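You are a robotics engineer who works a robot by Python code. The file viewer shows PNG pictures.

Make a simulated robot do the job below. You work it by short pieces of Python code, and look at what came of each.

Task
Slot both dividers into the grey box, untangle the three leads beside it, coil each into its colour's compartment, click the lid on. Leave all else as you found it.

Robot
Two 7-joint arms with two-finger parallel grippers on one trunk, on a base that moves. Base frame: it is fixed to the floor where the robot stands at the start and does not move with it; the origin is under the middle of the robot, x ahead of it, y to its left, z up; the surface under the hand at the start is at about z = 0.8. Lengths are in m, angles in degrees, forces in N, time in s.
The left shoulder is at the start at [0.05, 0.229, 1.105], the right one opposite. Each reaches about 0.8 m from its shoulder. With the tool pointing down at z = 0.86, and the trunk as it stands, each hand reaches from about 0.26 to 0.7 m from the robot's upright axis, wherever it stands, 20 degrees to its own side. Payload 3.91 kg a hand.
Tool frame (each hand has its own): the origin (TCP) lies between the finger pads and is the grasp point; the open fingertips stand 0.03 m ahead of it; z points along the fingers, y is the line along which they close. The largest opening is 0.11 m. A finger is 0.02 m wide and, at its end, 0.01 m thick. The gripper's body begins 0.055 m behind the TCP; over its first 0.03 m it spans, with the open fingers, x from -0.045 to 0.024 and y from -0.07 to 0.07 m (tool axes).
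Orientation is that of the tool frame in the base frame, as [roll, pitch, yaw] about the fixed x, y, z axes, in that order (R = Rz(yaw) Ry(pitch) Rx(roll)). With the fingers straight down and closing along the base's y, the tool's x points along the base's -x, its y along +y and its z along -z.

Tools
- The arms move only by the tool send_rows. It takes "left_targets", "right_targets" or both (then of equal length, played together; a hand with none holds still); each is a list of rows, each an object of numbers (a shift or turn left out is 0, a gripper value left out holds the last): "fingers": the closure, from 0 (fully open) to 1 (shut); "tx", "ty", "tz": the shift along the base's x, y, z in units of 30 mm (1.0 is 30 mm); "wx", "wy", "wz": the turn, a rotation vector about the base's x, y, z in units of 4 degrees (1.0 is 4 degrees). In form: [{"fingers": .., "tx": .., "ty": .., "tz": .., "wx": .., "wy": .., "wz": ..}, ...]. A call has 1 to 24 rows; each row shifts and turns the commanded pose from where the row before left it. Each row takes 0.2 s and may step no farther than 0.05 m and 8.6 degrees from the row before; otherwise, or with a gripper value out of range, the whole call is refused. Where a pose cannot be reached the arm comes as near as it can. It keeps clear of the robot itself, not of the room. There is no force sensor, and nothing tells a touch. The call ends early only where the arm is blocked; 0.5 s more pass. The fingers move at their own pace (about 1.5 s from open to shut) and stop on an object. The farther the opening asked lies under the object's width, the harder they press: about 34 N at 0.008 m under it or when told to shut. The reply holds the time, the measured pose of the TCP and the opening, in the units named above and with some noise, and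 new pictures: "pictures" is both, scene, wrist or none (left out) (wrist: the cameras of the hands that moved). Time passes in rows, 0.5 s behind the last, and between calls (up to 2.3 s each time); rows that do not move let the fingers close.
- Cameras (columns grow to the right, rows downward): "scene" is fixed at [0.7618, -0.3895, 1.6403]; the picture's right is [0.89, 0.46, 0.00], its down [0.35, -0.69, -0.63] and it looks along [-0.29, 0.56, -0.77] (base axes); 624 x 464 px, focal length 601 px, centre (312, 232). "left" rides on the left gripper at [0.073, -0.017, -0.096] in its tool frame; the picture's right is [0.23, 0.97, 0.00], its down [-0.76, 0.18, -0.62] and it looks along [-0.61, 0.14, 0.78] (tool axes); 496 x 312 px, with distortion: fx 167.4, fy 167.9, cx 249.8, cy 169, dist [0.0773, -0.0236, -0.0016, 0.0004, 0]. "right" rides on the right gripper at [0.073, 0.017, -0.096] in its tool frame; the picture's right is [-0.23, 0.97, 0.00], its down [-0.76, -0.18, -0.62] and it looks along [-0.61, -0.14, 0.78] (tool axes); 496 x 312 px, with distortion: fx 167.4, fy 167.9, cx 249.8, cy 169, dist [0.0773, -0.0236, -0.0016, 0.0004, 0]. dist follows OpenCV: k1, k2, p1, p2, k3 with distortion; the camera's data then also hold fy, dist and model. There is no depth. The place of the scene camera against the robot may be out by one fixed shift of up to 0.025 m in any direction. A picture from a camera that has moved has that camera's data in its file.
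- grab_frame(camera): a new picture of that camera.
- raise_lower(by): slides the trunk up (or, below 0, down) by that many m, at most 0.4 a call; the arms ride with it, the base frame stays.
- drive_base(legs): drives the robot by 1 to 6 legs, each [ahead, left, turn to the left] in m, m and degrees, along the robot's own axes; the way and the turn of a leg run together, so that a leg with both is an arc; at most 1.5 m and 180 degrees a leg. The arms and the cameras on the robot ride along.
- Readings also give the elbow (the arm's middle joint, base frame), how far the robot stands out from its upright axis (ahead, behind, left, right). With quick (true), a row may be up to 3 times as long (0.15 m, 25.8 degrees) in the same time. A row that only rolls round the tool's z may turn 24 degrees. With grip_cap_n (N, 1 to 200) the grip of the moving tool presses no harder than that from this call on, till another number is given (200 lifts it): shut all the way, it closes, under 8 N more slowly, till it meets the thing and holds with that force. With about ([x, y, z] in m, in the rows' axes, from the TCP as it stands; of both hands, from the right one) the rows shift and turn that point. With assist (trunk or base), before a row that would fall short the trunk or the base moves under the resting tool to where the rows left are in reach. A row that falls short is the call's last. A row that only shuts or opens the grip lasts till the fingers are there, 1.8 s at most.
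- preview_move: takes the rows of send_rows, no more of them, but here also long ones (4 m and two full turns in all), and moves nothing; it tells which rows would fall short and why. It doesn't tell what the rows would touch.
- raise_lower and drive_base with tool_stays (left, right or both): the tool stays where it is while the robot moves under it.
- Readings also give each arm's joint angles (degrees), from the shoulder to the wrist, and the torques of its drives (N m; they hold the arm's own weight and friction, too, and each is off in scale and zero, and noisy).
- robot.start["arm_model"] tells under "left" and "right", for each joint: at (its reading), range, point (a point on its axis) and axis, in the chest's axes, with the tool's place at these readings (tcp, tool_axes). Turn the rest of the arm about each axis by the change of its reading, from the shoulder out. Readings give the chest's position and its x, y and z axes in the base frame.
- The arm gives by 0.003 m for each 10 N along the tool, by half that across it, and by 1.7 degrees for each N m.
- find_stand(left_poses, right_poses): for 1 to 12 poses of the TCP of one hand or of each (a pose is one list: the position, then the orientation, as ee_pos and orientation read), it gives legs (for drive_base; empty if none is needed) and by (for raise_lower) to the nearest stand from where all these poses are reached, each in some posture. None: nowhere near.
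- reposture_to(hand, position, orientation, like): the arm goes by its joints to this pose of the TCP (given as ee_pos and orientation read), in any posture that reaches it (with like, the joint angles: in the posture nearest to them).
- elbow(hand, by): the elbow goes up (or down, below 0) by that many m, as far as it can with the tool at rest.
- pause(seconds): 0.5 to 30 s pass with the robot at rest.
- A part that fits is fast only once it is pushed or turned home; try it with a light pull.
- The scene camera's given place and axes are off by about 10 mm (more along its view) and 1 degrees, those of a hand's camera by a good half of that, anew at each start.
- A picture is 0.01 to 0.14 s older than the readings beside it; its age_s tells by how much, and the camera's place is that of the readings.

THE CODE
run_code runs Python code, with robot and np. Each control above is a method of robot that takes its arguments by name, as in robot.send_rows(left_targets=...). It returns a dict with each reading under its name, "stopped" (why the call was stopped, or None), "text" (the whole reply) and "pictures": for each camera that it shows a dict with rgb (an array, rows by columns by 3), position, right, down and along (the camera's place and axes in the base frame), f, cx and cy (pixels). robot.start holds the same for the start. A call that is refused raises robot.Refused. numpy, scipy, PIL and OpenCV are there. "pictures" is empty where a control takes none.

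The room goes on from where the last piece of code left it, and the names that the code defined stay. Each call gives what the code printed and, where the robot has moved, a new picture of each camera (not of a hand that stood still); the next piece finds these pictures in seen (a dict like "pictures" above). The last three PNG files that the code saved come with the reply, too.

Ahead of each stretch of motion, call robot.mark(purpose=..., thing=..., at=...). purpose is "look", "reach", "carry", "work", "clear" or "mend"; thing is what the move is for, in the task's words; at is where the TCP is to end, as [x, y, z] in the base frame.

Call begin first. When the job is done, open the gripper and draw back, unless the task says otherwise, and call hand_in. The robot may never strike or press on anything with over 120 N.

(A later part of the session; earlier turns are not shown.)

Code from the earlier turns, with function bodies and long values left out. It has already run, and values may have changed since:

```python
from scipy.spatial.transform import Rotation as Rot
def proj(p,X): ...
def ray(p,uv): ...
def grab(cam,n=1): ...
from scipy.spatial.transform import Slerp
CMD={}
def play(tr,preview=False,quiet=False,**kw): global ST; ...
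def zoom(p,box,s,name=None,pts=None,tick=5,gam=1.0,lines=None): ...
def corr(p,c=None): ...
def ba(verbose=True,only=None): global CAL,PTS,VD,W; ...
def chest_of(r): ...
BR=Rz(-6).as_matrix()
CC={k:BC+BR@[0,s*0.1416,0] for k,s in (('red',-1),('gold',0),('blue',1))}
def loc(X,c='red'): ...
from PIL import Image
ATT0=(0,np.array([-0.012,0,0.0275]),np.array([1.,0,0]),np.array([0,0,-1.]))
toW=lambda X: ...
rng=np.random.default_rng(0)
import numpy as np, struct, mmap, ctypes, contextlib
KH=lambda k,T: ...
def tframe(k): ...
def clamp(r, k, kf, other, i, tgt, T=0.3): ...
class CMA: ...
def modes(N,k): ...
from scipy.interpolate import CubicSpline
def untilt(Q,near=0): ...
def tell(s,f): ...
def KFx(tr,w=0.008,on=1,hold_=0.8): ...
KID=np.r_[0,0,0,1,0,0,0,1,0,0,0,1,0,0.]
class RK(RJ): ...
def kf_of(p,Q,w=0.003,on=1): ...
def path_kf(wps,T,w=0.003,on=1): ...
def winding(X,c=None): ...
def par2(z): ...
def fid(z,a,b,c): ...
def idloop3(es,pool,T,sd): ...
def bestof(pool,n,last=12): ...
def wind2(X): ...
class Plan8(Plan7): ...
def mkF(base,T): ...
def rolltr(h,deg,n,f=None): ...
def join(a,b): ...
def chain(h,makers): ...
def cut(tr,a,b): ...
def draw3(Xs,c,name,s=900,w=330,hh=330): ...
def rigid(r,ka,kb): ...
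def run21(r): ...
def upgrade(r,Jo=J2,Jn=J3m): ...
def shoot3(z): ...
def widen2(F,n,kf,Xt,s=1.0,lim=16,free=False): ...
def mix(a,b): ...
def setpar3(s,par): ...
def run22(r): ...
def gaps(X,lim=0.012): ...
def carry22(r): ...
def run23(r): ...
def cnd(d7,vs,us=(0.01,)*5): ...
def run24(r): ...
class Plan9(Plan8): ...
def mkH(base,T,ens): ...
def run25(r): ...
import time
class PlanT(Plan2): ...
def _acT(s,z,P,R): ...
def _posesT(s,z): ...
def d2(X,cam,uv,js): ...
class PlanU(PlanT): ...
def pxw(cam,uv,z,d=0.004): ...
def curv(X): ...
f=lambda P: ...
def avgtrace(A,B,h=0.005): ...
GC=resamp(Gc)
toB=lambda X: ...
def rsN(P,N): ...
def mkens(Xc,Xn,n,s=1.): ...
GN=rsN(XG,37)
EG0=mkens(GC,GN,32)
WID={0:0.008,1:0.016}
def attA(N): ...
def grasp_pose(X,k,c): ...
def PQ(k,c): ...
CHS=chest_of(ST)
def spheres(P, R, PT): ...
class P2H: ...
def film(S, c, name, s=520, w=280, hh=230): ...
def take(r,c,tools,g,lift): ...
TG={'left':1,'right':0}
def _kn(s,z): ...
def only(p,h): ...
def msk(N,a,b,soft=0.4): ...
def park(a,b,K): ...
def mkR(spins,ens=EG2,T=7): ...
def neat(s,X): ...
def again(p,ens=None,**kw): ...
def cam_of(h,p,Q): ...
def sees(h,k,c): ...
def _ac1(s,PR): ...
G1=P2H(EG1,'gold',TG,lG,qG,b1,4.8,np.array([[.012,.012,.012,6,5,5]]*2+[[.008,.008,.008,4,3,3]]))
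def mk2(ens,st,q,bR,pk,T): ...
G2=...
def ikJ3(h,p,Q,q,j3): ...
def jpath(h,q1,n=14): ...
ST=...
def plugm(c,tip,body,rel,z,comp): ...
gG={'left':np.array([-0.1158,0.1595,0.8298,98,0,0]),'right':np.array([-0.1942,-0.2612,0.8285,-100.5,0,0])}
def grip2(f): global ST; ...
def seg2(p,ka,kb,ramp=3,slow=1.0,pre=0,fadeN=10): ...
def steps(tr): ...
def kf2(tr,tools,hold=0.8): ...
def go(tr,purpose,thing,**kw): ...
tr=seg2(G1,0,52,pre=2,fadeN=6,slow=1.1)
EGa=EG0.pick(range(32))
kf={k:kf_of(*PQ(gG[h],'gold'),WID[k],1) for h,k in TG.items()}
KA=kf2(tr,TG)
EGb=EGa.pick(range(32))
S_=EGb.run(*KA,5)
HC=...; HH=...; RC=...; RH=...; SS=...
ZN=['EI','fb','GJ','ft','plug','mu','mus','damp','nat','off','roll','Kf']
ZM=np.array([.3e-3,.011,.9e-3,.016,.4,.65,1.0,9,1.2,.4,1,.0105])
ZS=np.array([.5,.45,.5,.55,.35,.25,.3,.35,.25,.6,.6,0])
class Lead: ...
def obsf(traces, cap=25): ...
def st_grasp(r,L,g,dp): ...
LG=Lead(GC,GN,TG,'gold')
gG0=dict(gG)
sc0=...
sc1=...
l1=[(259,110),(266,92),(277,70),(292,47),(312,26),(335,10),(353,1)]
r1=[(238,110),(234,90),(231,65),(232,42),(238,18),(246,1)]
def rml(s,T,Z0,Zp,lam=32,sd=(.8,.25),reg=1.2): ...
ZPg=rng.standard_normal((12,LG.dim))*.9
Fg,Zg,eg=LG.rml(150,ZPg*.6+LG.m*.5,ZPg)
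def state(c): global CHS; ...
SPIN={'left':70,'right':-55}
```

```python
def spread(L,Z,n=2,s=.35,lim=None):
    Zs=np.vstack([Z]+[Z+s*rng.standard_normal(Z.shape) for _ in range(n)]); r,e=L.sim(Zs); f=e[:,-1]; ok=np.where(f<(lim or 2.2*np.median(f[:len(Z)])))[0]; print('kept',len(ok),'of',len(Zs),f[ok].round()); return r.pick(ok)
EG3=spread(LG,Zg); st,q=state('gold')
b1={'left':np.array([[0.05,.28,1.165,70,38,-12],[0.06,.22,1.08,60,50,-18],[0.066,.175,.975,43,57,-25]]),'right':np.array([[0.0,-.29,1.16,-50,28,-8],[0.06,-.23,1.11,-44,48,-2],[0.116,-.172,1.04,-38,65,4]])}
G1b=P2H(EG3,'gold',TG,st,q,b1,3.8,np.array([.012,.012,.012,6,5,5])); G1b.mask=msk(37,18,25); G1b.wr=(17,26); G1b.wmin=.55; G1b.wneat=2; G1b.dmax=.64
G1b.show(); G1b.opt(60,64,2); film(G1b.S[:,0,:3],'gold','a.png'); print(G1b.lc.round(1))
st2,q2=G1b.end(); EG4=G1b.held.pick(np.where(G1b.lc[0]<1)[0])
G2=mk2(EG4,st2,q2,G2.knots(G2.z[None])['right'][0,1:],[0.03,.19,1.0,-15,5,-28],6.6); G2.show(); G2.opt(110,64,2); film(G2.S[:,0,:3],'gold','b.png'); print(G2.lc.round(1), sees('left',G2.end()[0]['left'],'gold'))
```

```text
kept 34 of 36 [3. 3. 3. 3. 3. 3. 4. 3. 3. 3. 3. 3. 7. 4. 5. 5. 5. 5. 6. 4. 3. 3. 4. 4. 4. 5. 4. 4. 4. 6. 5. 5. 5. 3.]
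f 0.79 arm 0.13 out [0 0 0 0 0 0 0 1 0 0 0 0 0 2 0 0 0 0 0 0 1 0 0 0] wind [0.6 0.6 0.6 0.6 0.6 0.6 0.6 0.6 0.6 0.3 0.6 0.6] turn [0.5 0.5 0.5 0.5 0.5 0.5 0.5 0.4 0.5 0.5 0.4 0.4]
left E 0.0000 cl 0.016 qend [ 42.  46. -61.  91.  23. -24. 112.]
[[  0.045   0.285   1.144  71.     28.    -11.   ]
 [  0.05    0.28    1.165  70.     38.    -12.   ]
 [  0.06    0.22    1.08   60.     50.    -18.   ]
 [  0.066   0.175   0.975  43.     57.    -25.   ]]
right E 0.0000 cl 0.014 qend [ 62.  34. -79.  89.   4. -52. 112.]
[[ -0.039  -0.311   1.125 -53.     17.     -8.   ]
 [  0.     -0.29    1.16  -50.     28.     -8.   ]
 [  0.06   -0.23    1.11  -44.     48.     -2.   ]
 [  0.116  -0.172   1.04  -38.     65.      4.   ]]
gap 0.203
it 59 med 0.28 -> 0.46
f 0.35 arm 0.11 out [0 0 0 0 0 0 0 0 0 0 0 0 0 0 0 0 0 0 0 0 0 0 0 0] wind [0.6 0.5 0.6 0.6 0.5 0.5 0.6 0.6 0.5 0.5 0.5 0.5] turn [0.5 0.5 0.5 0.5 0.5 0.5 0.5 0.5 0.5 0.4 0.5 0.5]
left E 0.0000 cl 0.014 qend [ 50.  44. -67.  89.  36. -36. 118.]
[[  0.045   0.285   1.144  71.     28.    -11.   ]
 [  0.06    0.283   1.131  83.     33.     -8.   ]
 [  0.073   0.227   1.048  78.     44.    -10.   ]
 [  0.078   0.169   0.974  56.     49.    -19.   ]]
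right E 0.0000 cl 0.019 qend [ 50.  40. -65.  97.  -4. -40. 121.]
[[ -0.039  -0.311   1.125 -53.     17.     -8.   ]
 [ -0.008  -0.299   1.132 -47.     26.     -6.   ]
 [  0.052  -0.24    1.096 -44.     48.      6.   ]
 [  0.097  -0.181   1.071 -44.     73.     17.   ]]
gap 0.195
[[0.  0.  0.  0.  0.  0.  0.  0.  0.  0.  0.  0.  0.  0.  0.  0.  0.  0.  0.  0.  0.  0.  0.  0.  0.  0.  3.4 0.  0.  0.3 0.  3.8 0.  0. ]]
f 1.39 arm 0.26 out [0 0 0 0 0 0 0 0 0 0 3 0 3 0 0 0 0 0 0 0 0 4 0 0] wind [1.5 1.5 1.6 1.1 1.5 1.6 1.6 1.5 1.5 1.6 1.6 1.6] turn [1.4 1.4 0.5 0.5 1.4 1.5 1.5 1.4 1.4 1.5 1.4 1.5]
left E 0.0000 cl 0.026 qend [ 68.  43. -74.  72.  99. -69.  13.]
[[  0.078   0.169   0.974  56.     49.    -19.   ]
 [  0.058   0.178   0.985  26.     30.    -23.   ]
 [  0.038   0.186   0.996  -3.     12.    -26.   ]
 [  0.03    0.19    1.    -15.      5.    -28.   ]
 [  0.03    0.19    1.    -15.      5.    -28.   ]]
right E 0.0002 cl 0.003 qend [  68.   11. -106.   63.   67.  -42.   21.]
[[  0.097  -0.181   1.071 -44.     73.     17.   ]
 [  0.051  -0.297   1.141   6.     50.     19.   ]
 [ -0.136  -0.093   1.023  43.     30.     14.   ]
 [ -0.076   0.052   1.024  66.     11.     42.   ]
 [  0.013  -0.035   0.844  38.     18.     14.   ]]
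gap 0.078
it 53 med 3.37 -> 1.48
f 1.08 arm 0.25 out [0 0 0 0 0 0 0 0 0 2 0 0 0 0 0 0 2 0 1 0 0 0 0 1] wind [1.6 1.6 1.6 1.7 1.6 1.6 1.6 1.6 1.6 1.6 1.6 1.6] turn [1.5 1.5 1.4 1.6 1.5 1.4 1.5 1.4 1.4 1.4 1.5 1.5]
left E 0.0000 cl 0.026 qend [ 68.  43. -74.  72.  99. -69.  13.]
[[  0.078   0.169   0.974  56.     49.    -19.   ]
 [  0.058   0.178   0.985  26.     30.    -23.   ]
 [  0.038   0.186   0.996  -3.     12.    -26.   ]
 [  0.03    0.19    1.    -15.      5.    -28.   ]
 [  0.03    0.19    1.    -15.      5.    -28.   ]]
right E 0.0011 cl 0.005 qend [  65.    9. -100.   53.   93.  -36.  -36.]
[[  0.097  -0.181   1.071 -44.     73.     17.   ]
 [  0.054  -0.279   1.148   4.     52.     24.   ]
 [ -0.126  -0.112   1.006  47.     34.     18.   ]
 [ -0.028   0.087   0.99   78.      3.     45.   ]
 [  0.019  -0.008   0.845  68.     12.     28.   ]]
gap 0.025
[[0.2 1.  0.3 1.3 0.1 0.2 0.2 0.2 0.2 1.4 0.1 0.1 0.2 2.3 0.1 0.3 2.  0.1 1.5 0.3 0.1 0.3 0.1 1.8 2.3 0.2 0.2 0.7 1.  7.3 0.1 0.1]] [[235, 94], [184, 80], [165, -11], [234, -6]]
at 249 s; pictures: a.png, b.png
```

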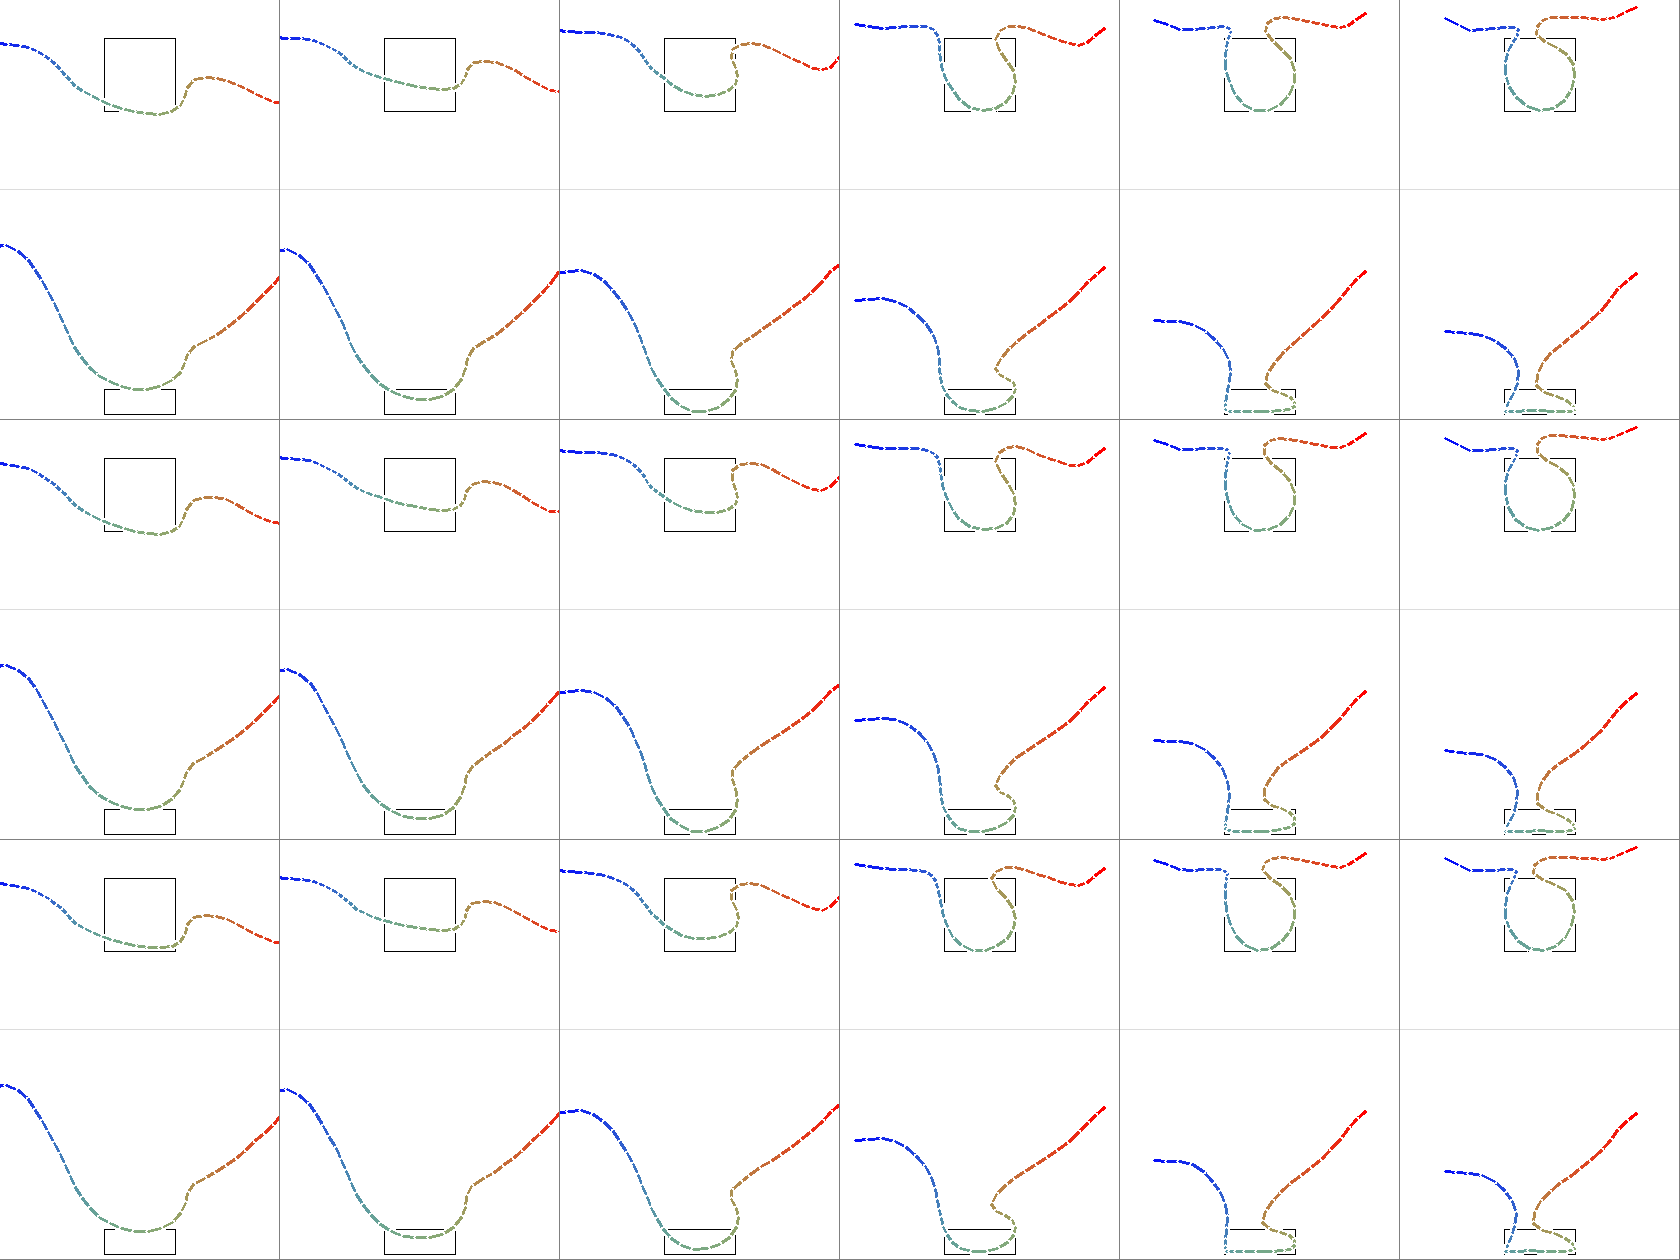

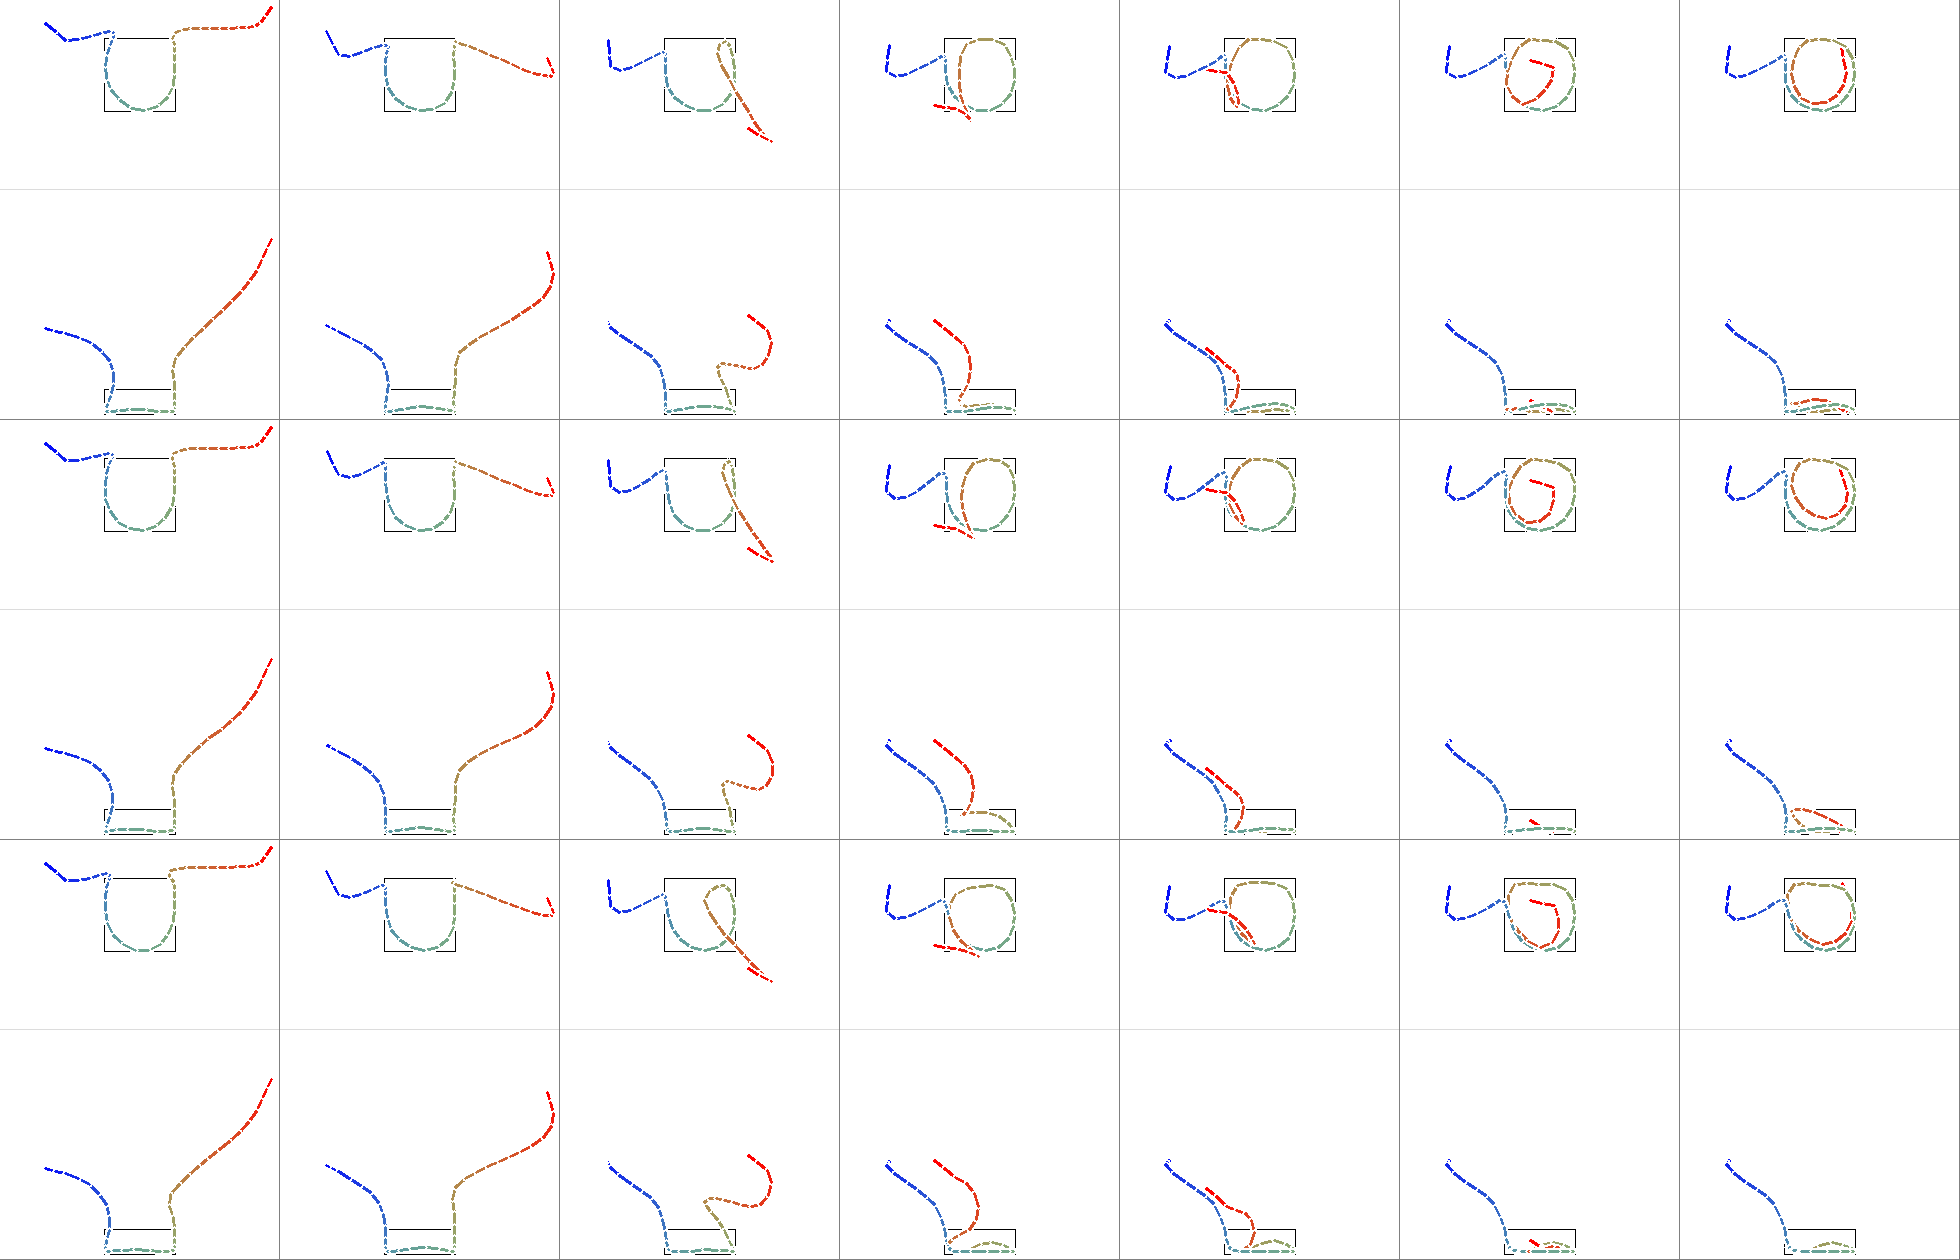

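```python
G1c=again(G1b); G1c.base['left'][0]=[0.055,0.285,1.155,80,33,-9]; G1c.base['right'][0]=[-0.012,-0.302,1.152,-48,26,-7]; G1c.base['left'][1,2]+=0.01; G1c.base['right'][1,2]+=0.005
G1c.show(); print(G1c.lc.round(1))
if (G1c.lc>1).sum()<=2:
    tr=seg2(G1c,0,G1c.n,slow=1.1); KB=kf2(tr,TG); EG4=EG3.pick(range(len(EG3.S))); EG4.run(*KB)
    if go(tr,'carry','gold lead (middle bend into its compartment)'):
        SS=grab('scene',3); HH=grab('left',2); HC=corr(HH); RH=grab('right',2); RC=corr(RH)
        Image.fromarray(zoom(SS,(300,220,624,464),5,gam=.8)).save('a.png')
        Image.fromarray(zoom(SS,(300,220,624,464),4,lines=[proj(W['S'],toW(x)) for x in EG4.X[:10]])).save('b.png')
```

```text
f 0.28 arm 0.12 out [0 0 0 0 0 0 0 0 0 1 0 0 0 0 0 0 0 0 0 0 1 0 0 0] wind [0.5 0.5 0.6 0.6 0.5 0.6 0.6 0.6 0.5 0.5 0.6 0.6] turn [0.5 0.5 0.5 0.5 0.5 0.5 0.5 0.5 0.5 0.5 0.5 0.5]
left E 0.0000 cl 0.013 qend [ 50.  44. -67.  89.  35. -36. 118.]
[[  0.045   0.285   1.144  71.     28.    -11.   ]
 [  0.055   0.285   1.155  80.     33.     -9.   ]
 [  0.073   0.227   1.058  78.     44.    -10.   ]
 [  0.078   0.169   0.974  56.     49.    -19.   ]]
right E 0.0000 cl 0.019 qend [ 51.  40. -66.  97.  -4. -40. 121.]
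[[ -0.039  -0.311   1.125 -53.     17.     -8.   ]
 [ -0.012  -0.302   1.152 -48.     26.     -7.   ]
 [  0.052  -0.24    1.101 -44.     48.      6.   ]
 [  0.097  -0.181   1.071 -44.     73.     17.   ]]
gap 0.195
[[0.  0.  0.  0.  0.  0.  0.  0.  0.  2.4 0.  0.  0.  0.  0.  0.  0.  0.  0.  0.  2.1 0.  0.  0.  0.  0.  0.  0.  0.  0.2 0.  0.  0.  0. ]]
21 rows: every row is in reach
{'left': (np.float64(0.022), np.float64(4.0), 21), 'right': (np.float64(0.02), np.float64(4.8), 21)}
t 253.8 stopped None
left [0.8218, 0.1213, 0.9727] [-128.0, 5.3, -121.4] open 0.0148 err mm [-0.   1.5 -1.2] deg [ 0.1 -0.1 -0.1]
   J [51.9, 44.2, -69.7, 88.4, 35.4, -34.7, 119.7] T [13.79, 2.04, 6.72, 2.33, -0.18, 0.52, 0.01] elb [0.4743, 0.3965, 1.1399]
right [0.8044, -0.2305, 1.0724] [109.7, 37.5, 108.9] open 0.0082 err mm [0.4 0.  1.9] deg [-0.   0.2 -0.2]
   J [48.7, 39.1, -62.4, 96.6, -3.5, -40.1, 117.9] T [11.17, 1.89, 8.27, 3.73, -0.92, 0.65, 0.11] elb [0.3915, -0.4449, 1.1208]
at 254 s; pictures: scene, right, left, a.png, b.png
```

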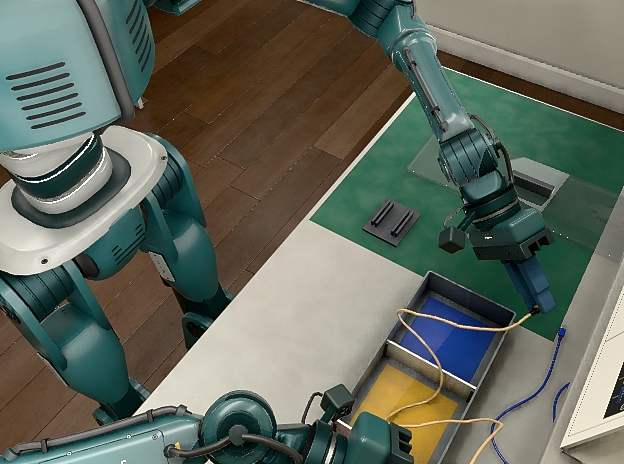

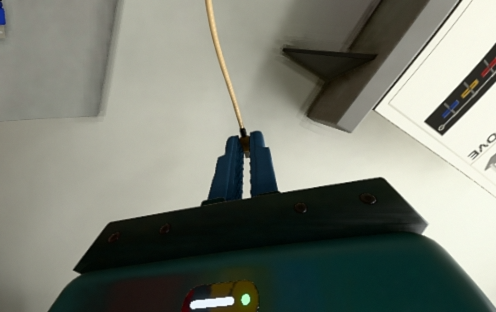

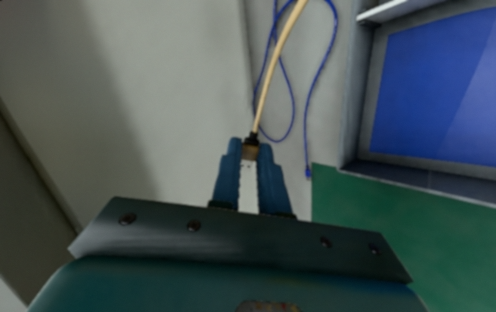

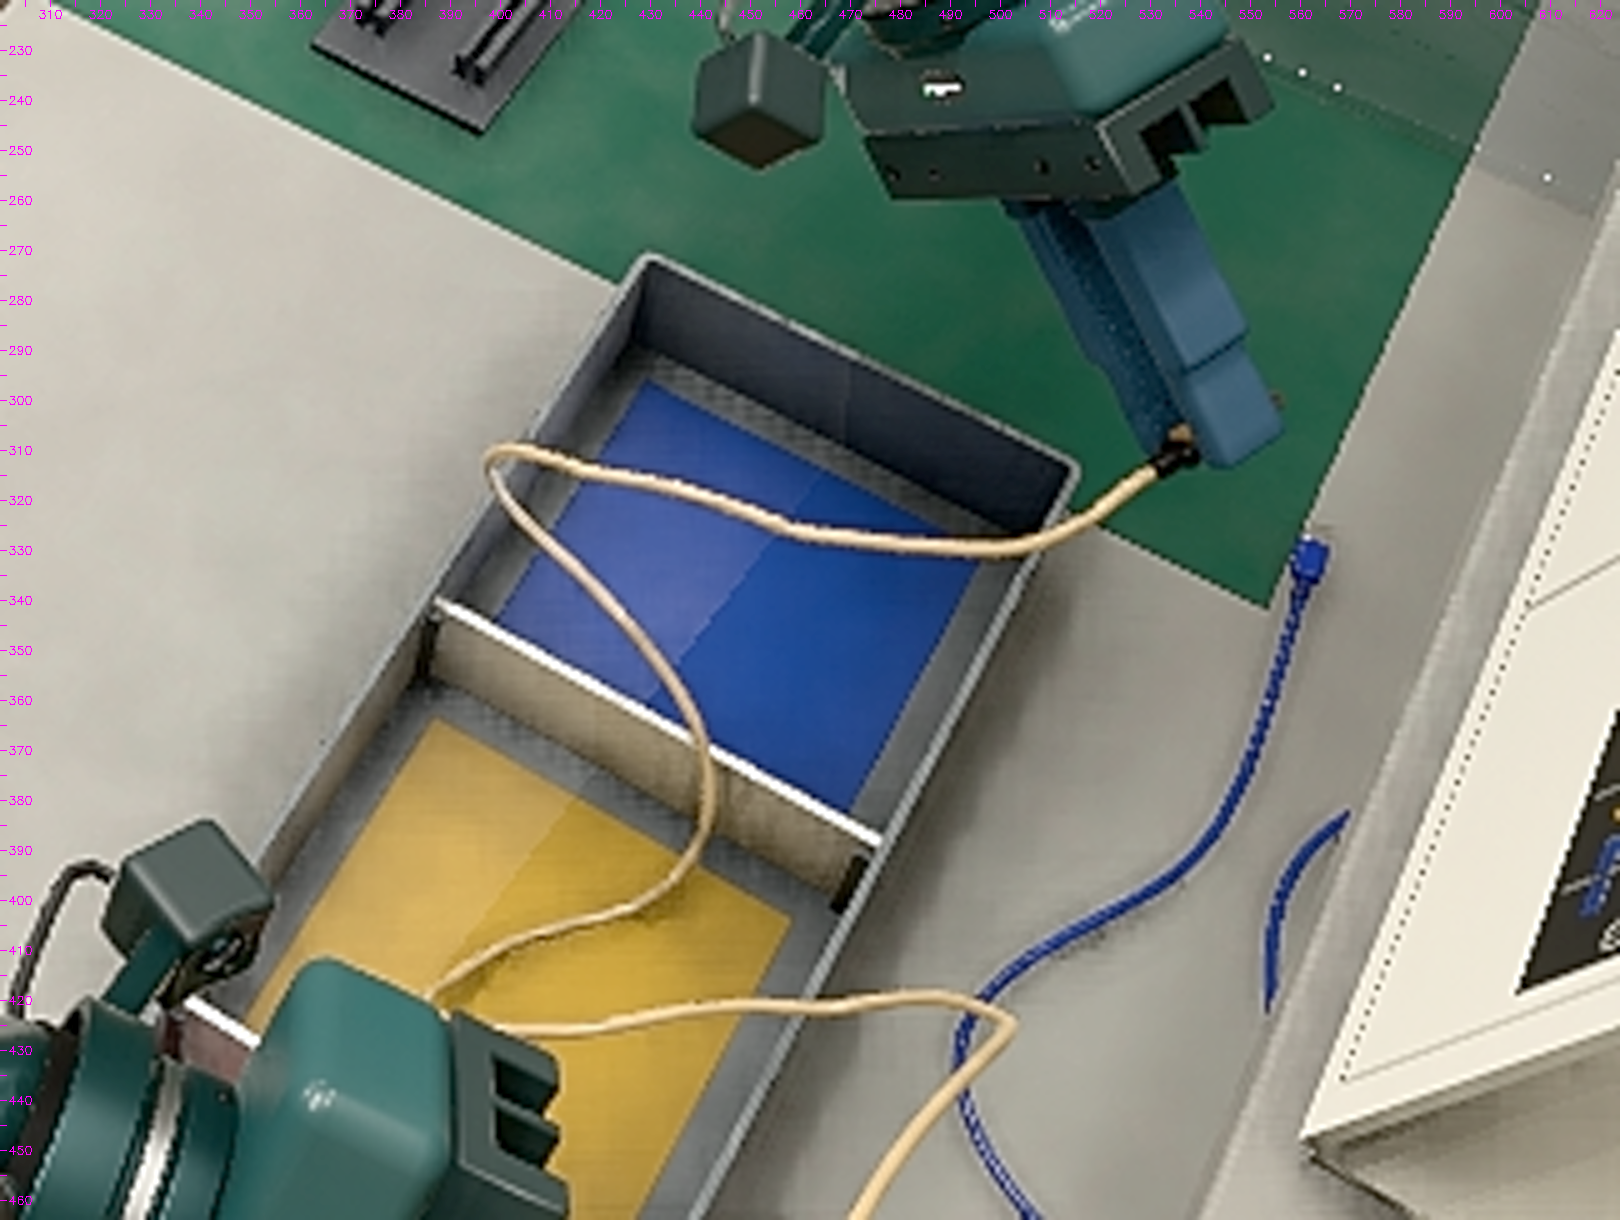

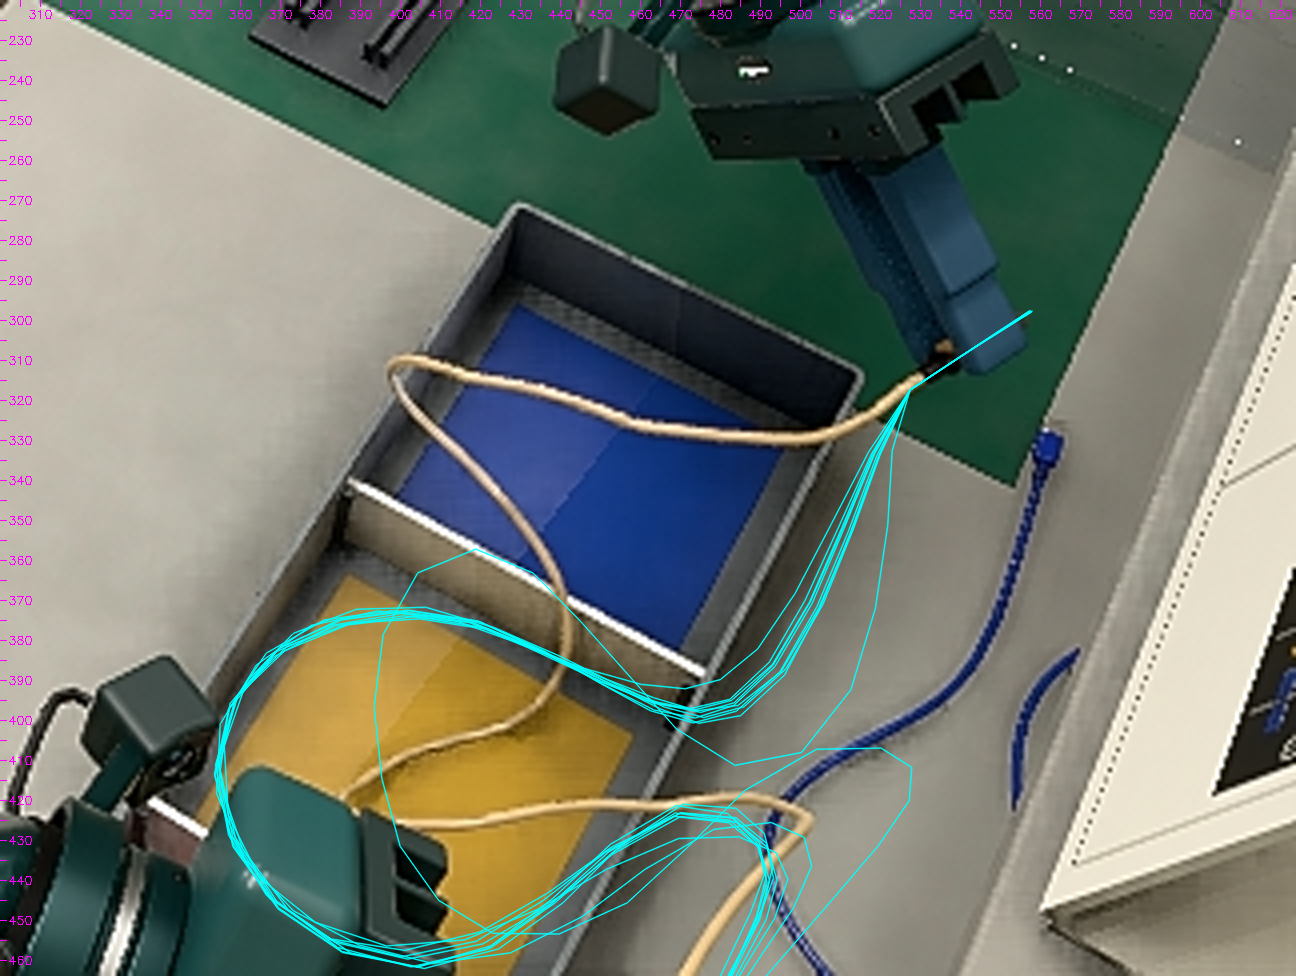

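```python
sc2a=[(518,324),(505,329),(490,329.5),(472,328),(457,325.5),(440,319),(425,315),(410,312),(401,310),(398,313)]
sc2b=[(401,321),(410,330),(421,340),(431,351),(438,362),(441.5,374),(440.5,387),(434,397),(425,402),(412,405),(400,409),(390,415),(386,419)]
sc2c=[(400,426),(412,426),(428,423.5),(445,421),(462,421),(478,420),(490,419.5),(498,421.5),(502,425),(497,431),(488,440),(480,450),(471,462)]
l2=[(260,108),(266,85),(274,60),(285,35),(297,12),(303,1)]; r2=[(236,105),(228,82),(220,55),(213,28),(208,1)]
Image.fromarray(np.hstack([zoom(HH,(230,0,370,150),6,gam=.8),zoom(RH,(190,0,300,150),6,gam=.8)])).save('a.png')
OB2=[(W['S'],sc2a,(26,36),1),(W['S'],sc2b,(16,30),1.3),(W['S'],sc2c,(5,18),1),(HC,l2,(30,36),1),(RC,r2,(0,8),1)]
LG.H.append((lambda r,K=KB:r.run(*K),obsf(OB2),1.5))
Zr=rng.standard_normal((1500,LG.dim))*1.1+LG.m*.5; r,e=LG.sim(Zr); f=e@LG.wts()/LG.wts().sum(); o=np.argsort(f)[:12]
v=LG.vals(Zr[o]); v[:,:4]*=1e3
for a,b in zip(e[o],v): print(a.round(1),b[:9].round(2))
Image.fromarray(zoom(SS,(300,220,624,464),4,lines=[proj(W['S'],toW(x)) for x in r.X[o[:5]]])).save('b.png'); draw3(r.X[o[:5]],'gold','c.png',s=600,w=390,hh=270)
```

```text
[5.9 6.3 8.6] [ 1.78  4.52  1.22 20.73  0.35  0.79  0.98  6.21  1.36]
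[ 3.5  4.2 11.2] [ 0.63  4.5   0.29 24.2   0.57  1.08  0.49  9.85  1.15]
[ 3.5  3.5 12.2] [ 0.59  5.02  0.54 20.19  0.37  1.09  1.78 10.21  1.2 ]
[ 3.3  3.6 12.4] [ 0.89  3.57  1.26  8.81  0.19  0.81  1.44 15.55  0.92]
[ 3.5  4.  12.6] [ 0.55  4.27  0.65 27.95  0.39  0.9   1.17 17.58  1.06]
[ 3.5  4.1 13.3] [ 0.56  5.74  0.97 21.44  0.33  0.64  0.89 15.69  0.87]
[ 3.6  4.5 13.2] [ 0.46  4.54  2.17 16.28  0.46  0.89  0.83  8.06  0.97]
[ 3.6  4.7 13.1] [ 0.19  6.95  0.82 26.6   0.46  0.74  1.48 12.15  1.1 ]
[ 2.8  4.4 13.8] [ 1.41  6.01  0.96 23.55  0.42  0.57  1.1  12.22  0.99]
[ 3.6  5.7 12.8] [ 0.28  5.04  2.6  14.21  0.25  0.57  0.69  8.32  0.95]
[ 3.6  4.8 13.4] [ 0.29  6.91  1.   51.59  0.24  0.72  0.59  6.43  1.06]
[ 3.6  4.3 13.8] [0.38 4.69 1.9  7.49 0.27 0.8  0.82 9.89 1.32]
at 254 s; pictures: a.png, b.png, c.png
```

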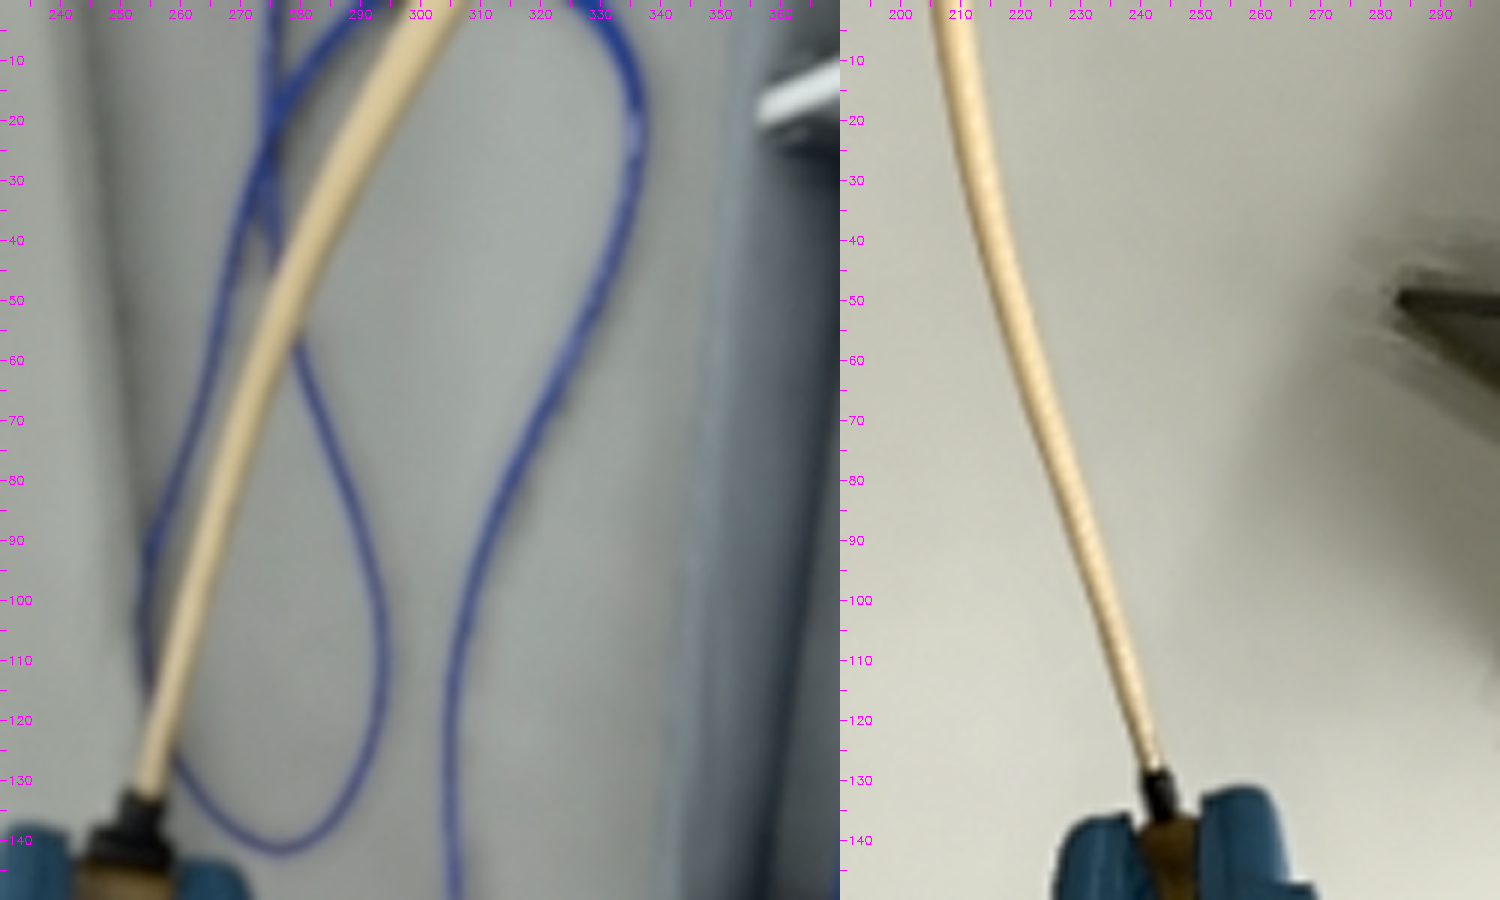

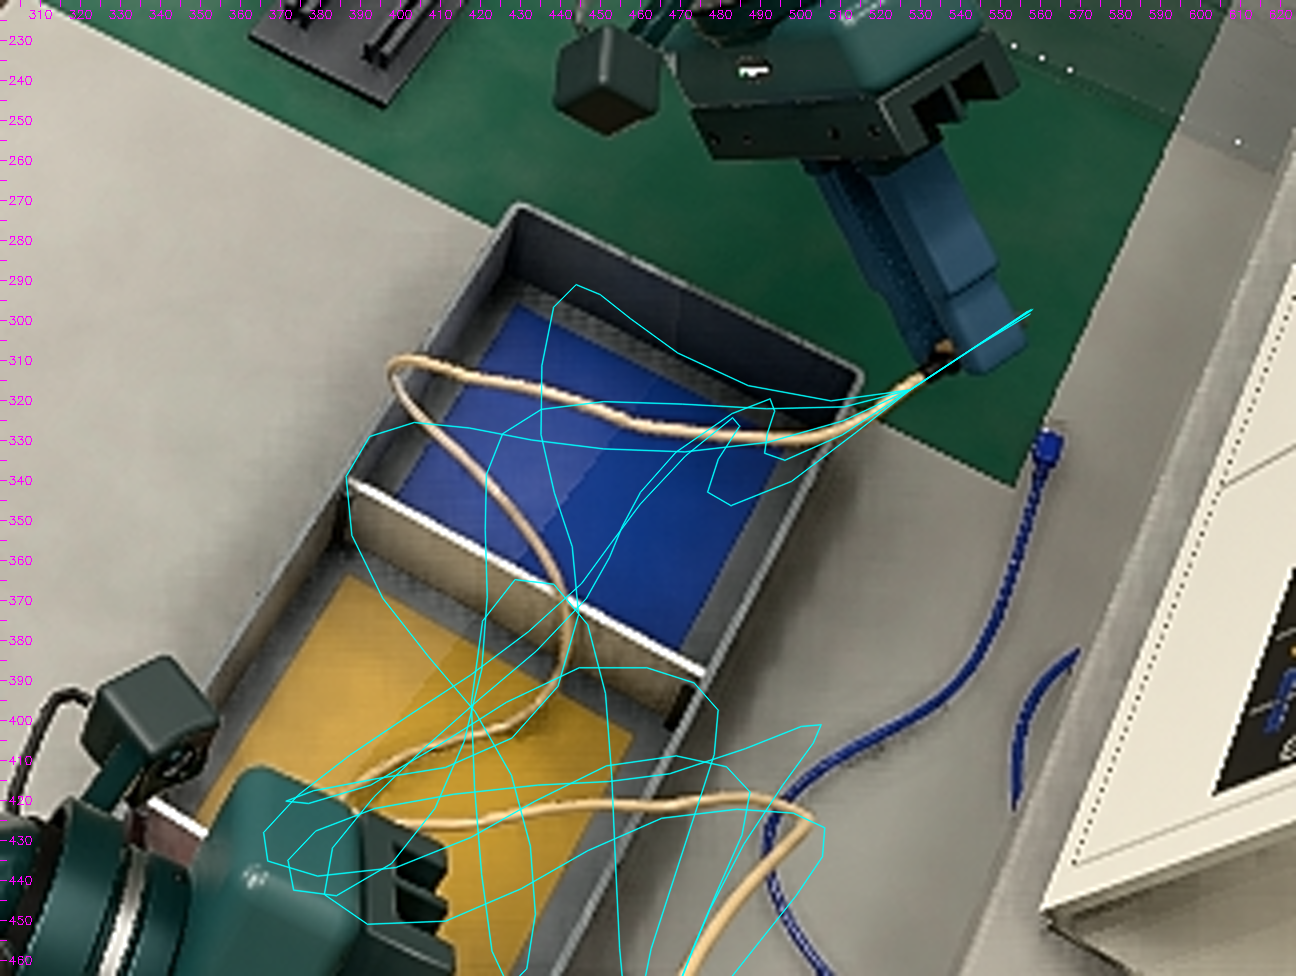

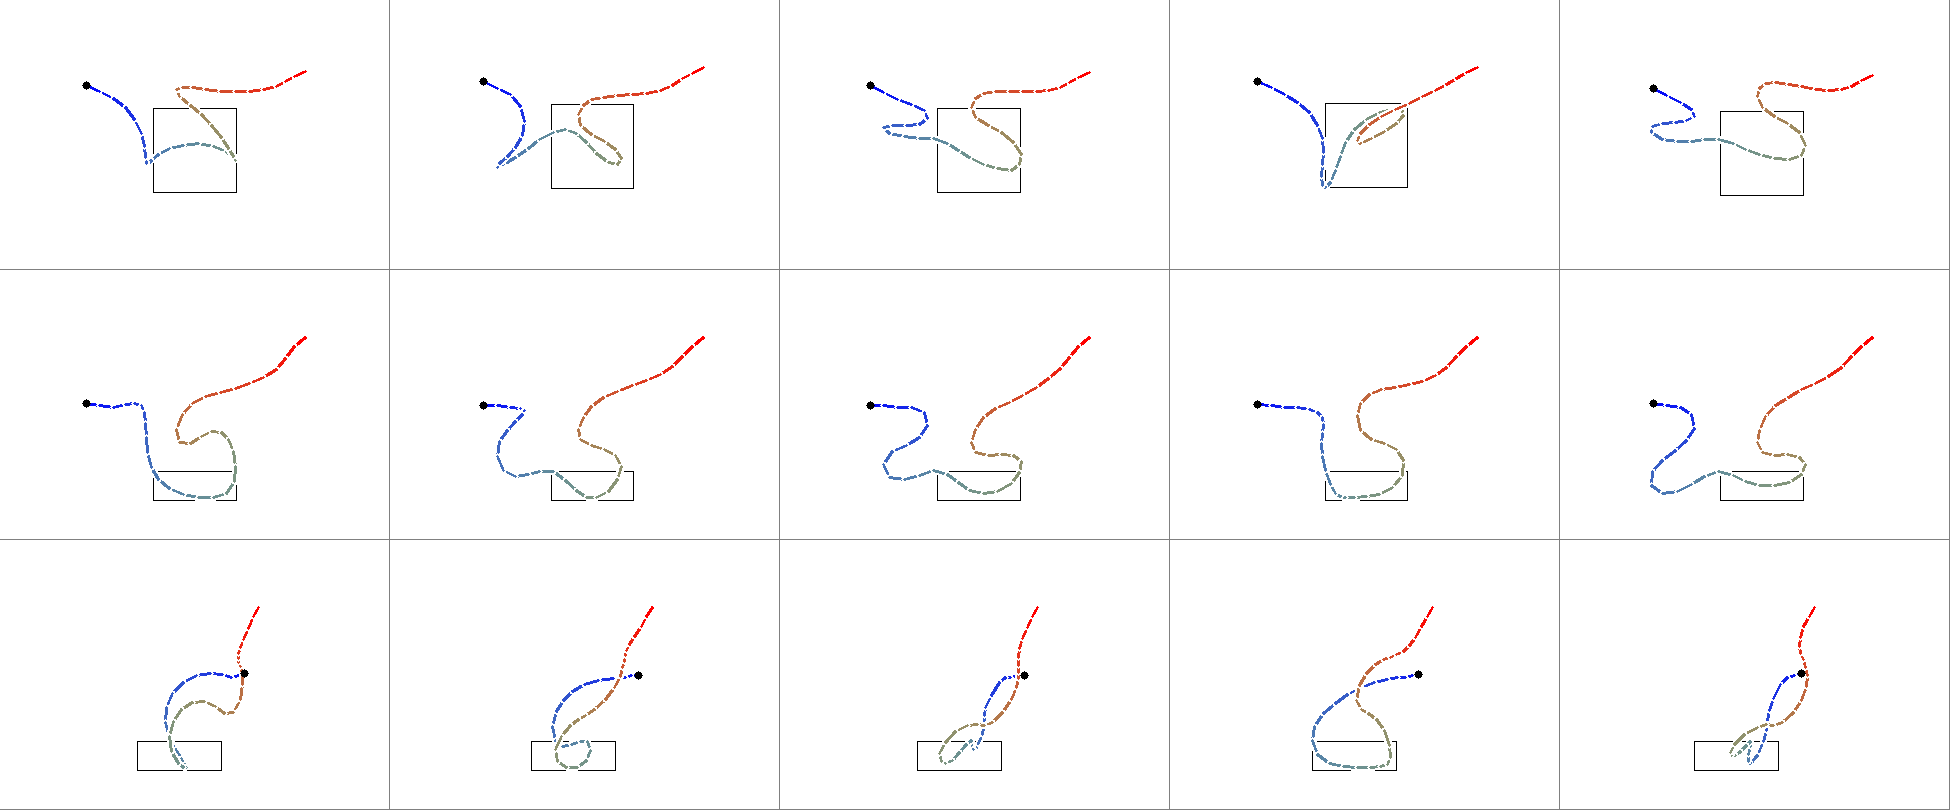

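```python
Z0_=Zr[o[:10]]; ZPg=rng.standard_normal((10,LG.dim))*.7; ZPg[:,5]+=1
Fg,Zg,eg=LG.rml(240,Z0_,ZPg,lam=32,sd=(.6,.15),reg=1.0)
o=np.argsort(eg@LG.wts()); Fg=Fg.pick(o); Zg=Zg[o]; ZPg=ZPg[o]; eg=eg[o]
Image.fromarray(zoom(SS,(300,220,624,464),4,lines=[proj(W['S'],toW(x)) for x in Fg.X[:5]])).save('b.png'); draw3(Fg.X[:5],'gold','c.png',s=700,w=390,hh=290)
```

```text
it 63 ['EI', 'fb', 'GJ', 'ft', 'plug', 'mu', 'mus', 'damp', 'nat']
[4.1 4.  7.6] [ 1.24  5.2   0.69 18.15  0.43  0.87  0.76  5.01  1.34]
[3.8 4.4 6.3] [ 0.53  6.18  0.61 15.19  0.46  1.8   0.76  5.26  0.83]
[ 3.6  4.  10.5] [ 0.33  7.27  0.81 14.15  0.45  1.36  1.19 10.26  1.06]
[3.4 5.  7.4] [ 1.2   8.16  1.28  7.27  0.4   1.19  1.67 11.26  1.32]
[3.6 3.6 7.4] [ 0.6   5.97  0.39 14.96  0.43  1.46  0.59 16.23  1.01]
[ 3.7  3.8 10.6] [ 0.27  7.09  0.89 14.01  0.37  0.91  1.17  7.87  1.1 ]
[3.7 3.9 9.4] [ 0.22  7.23  1.34 21.17  0.35  1.09  1.07 12.09  1.31]
[ 3.6  3.6 10.6] [ 0.3   6.49  0.59 20.57  0.46  0.87  0.88  6.49  1.16]
[3.6 4.  5.6] [ 0.6   5.76  0.75  9.65  0.53  1.19  0.97 10.74  0.82]
[ 3.6  3.4 10.8] [ 0.43  5.95  0.57 17.49  0.31  0.73  0.94  8.97  1.02]
at 254 s; pictures: b.png, c.png
```

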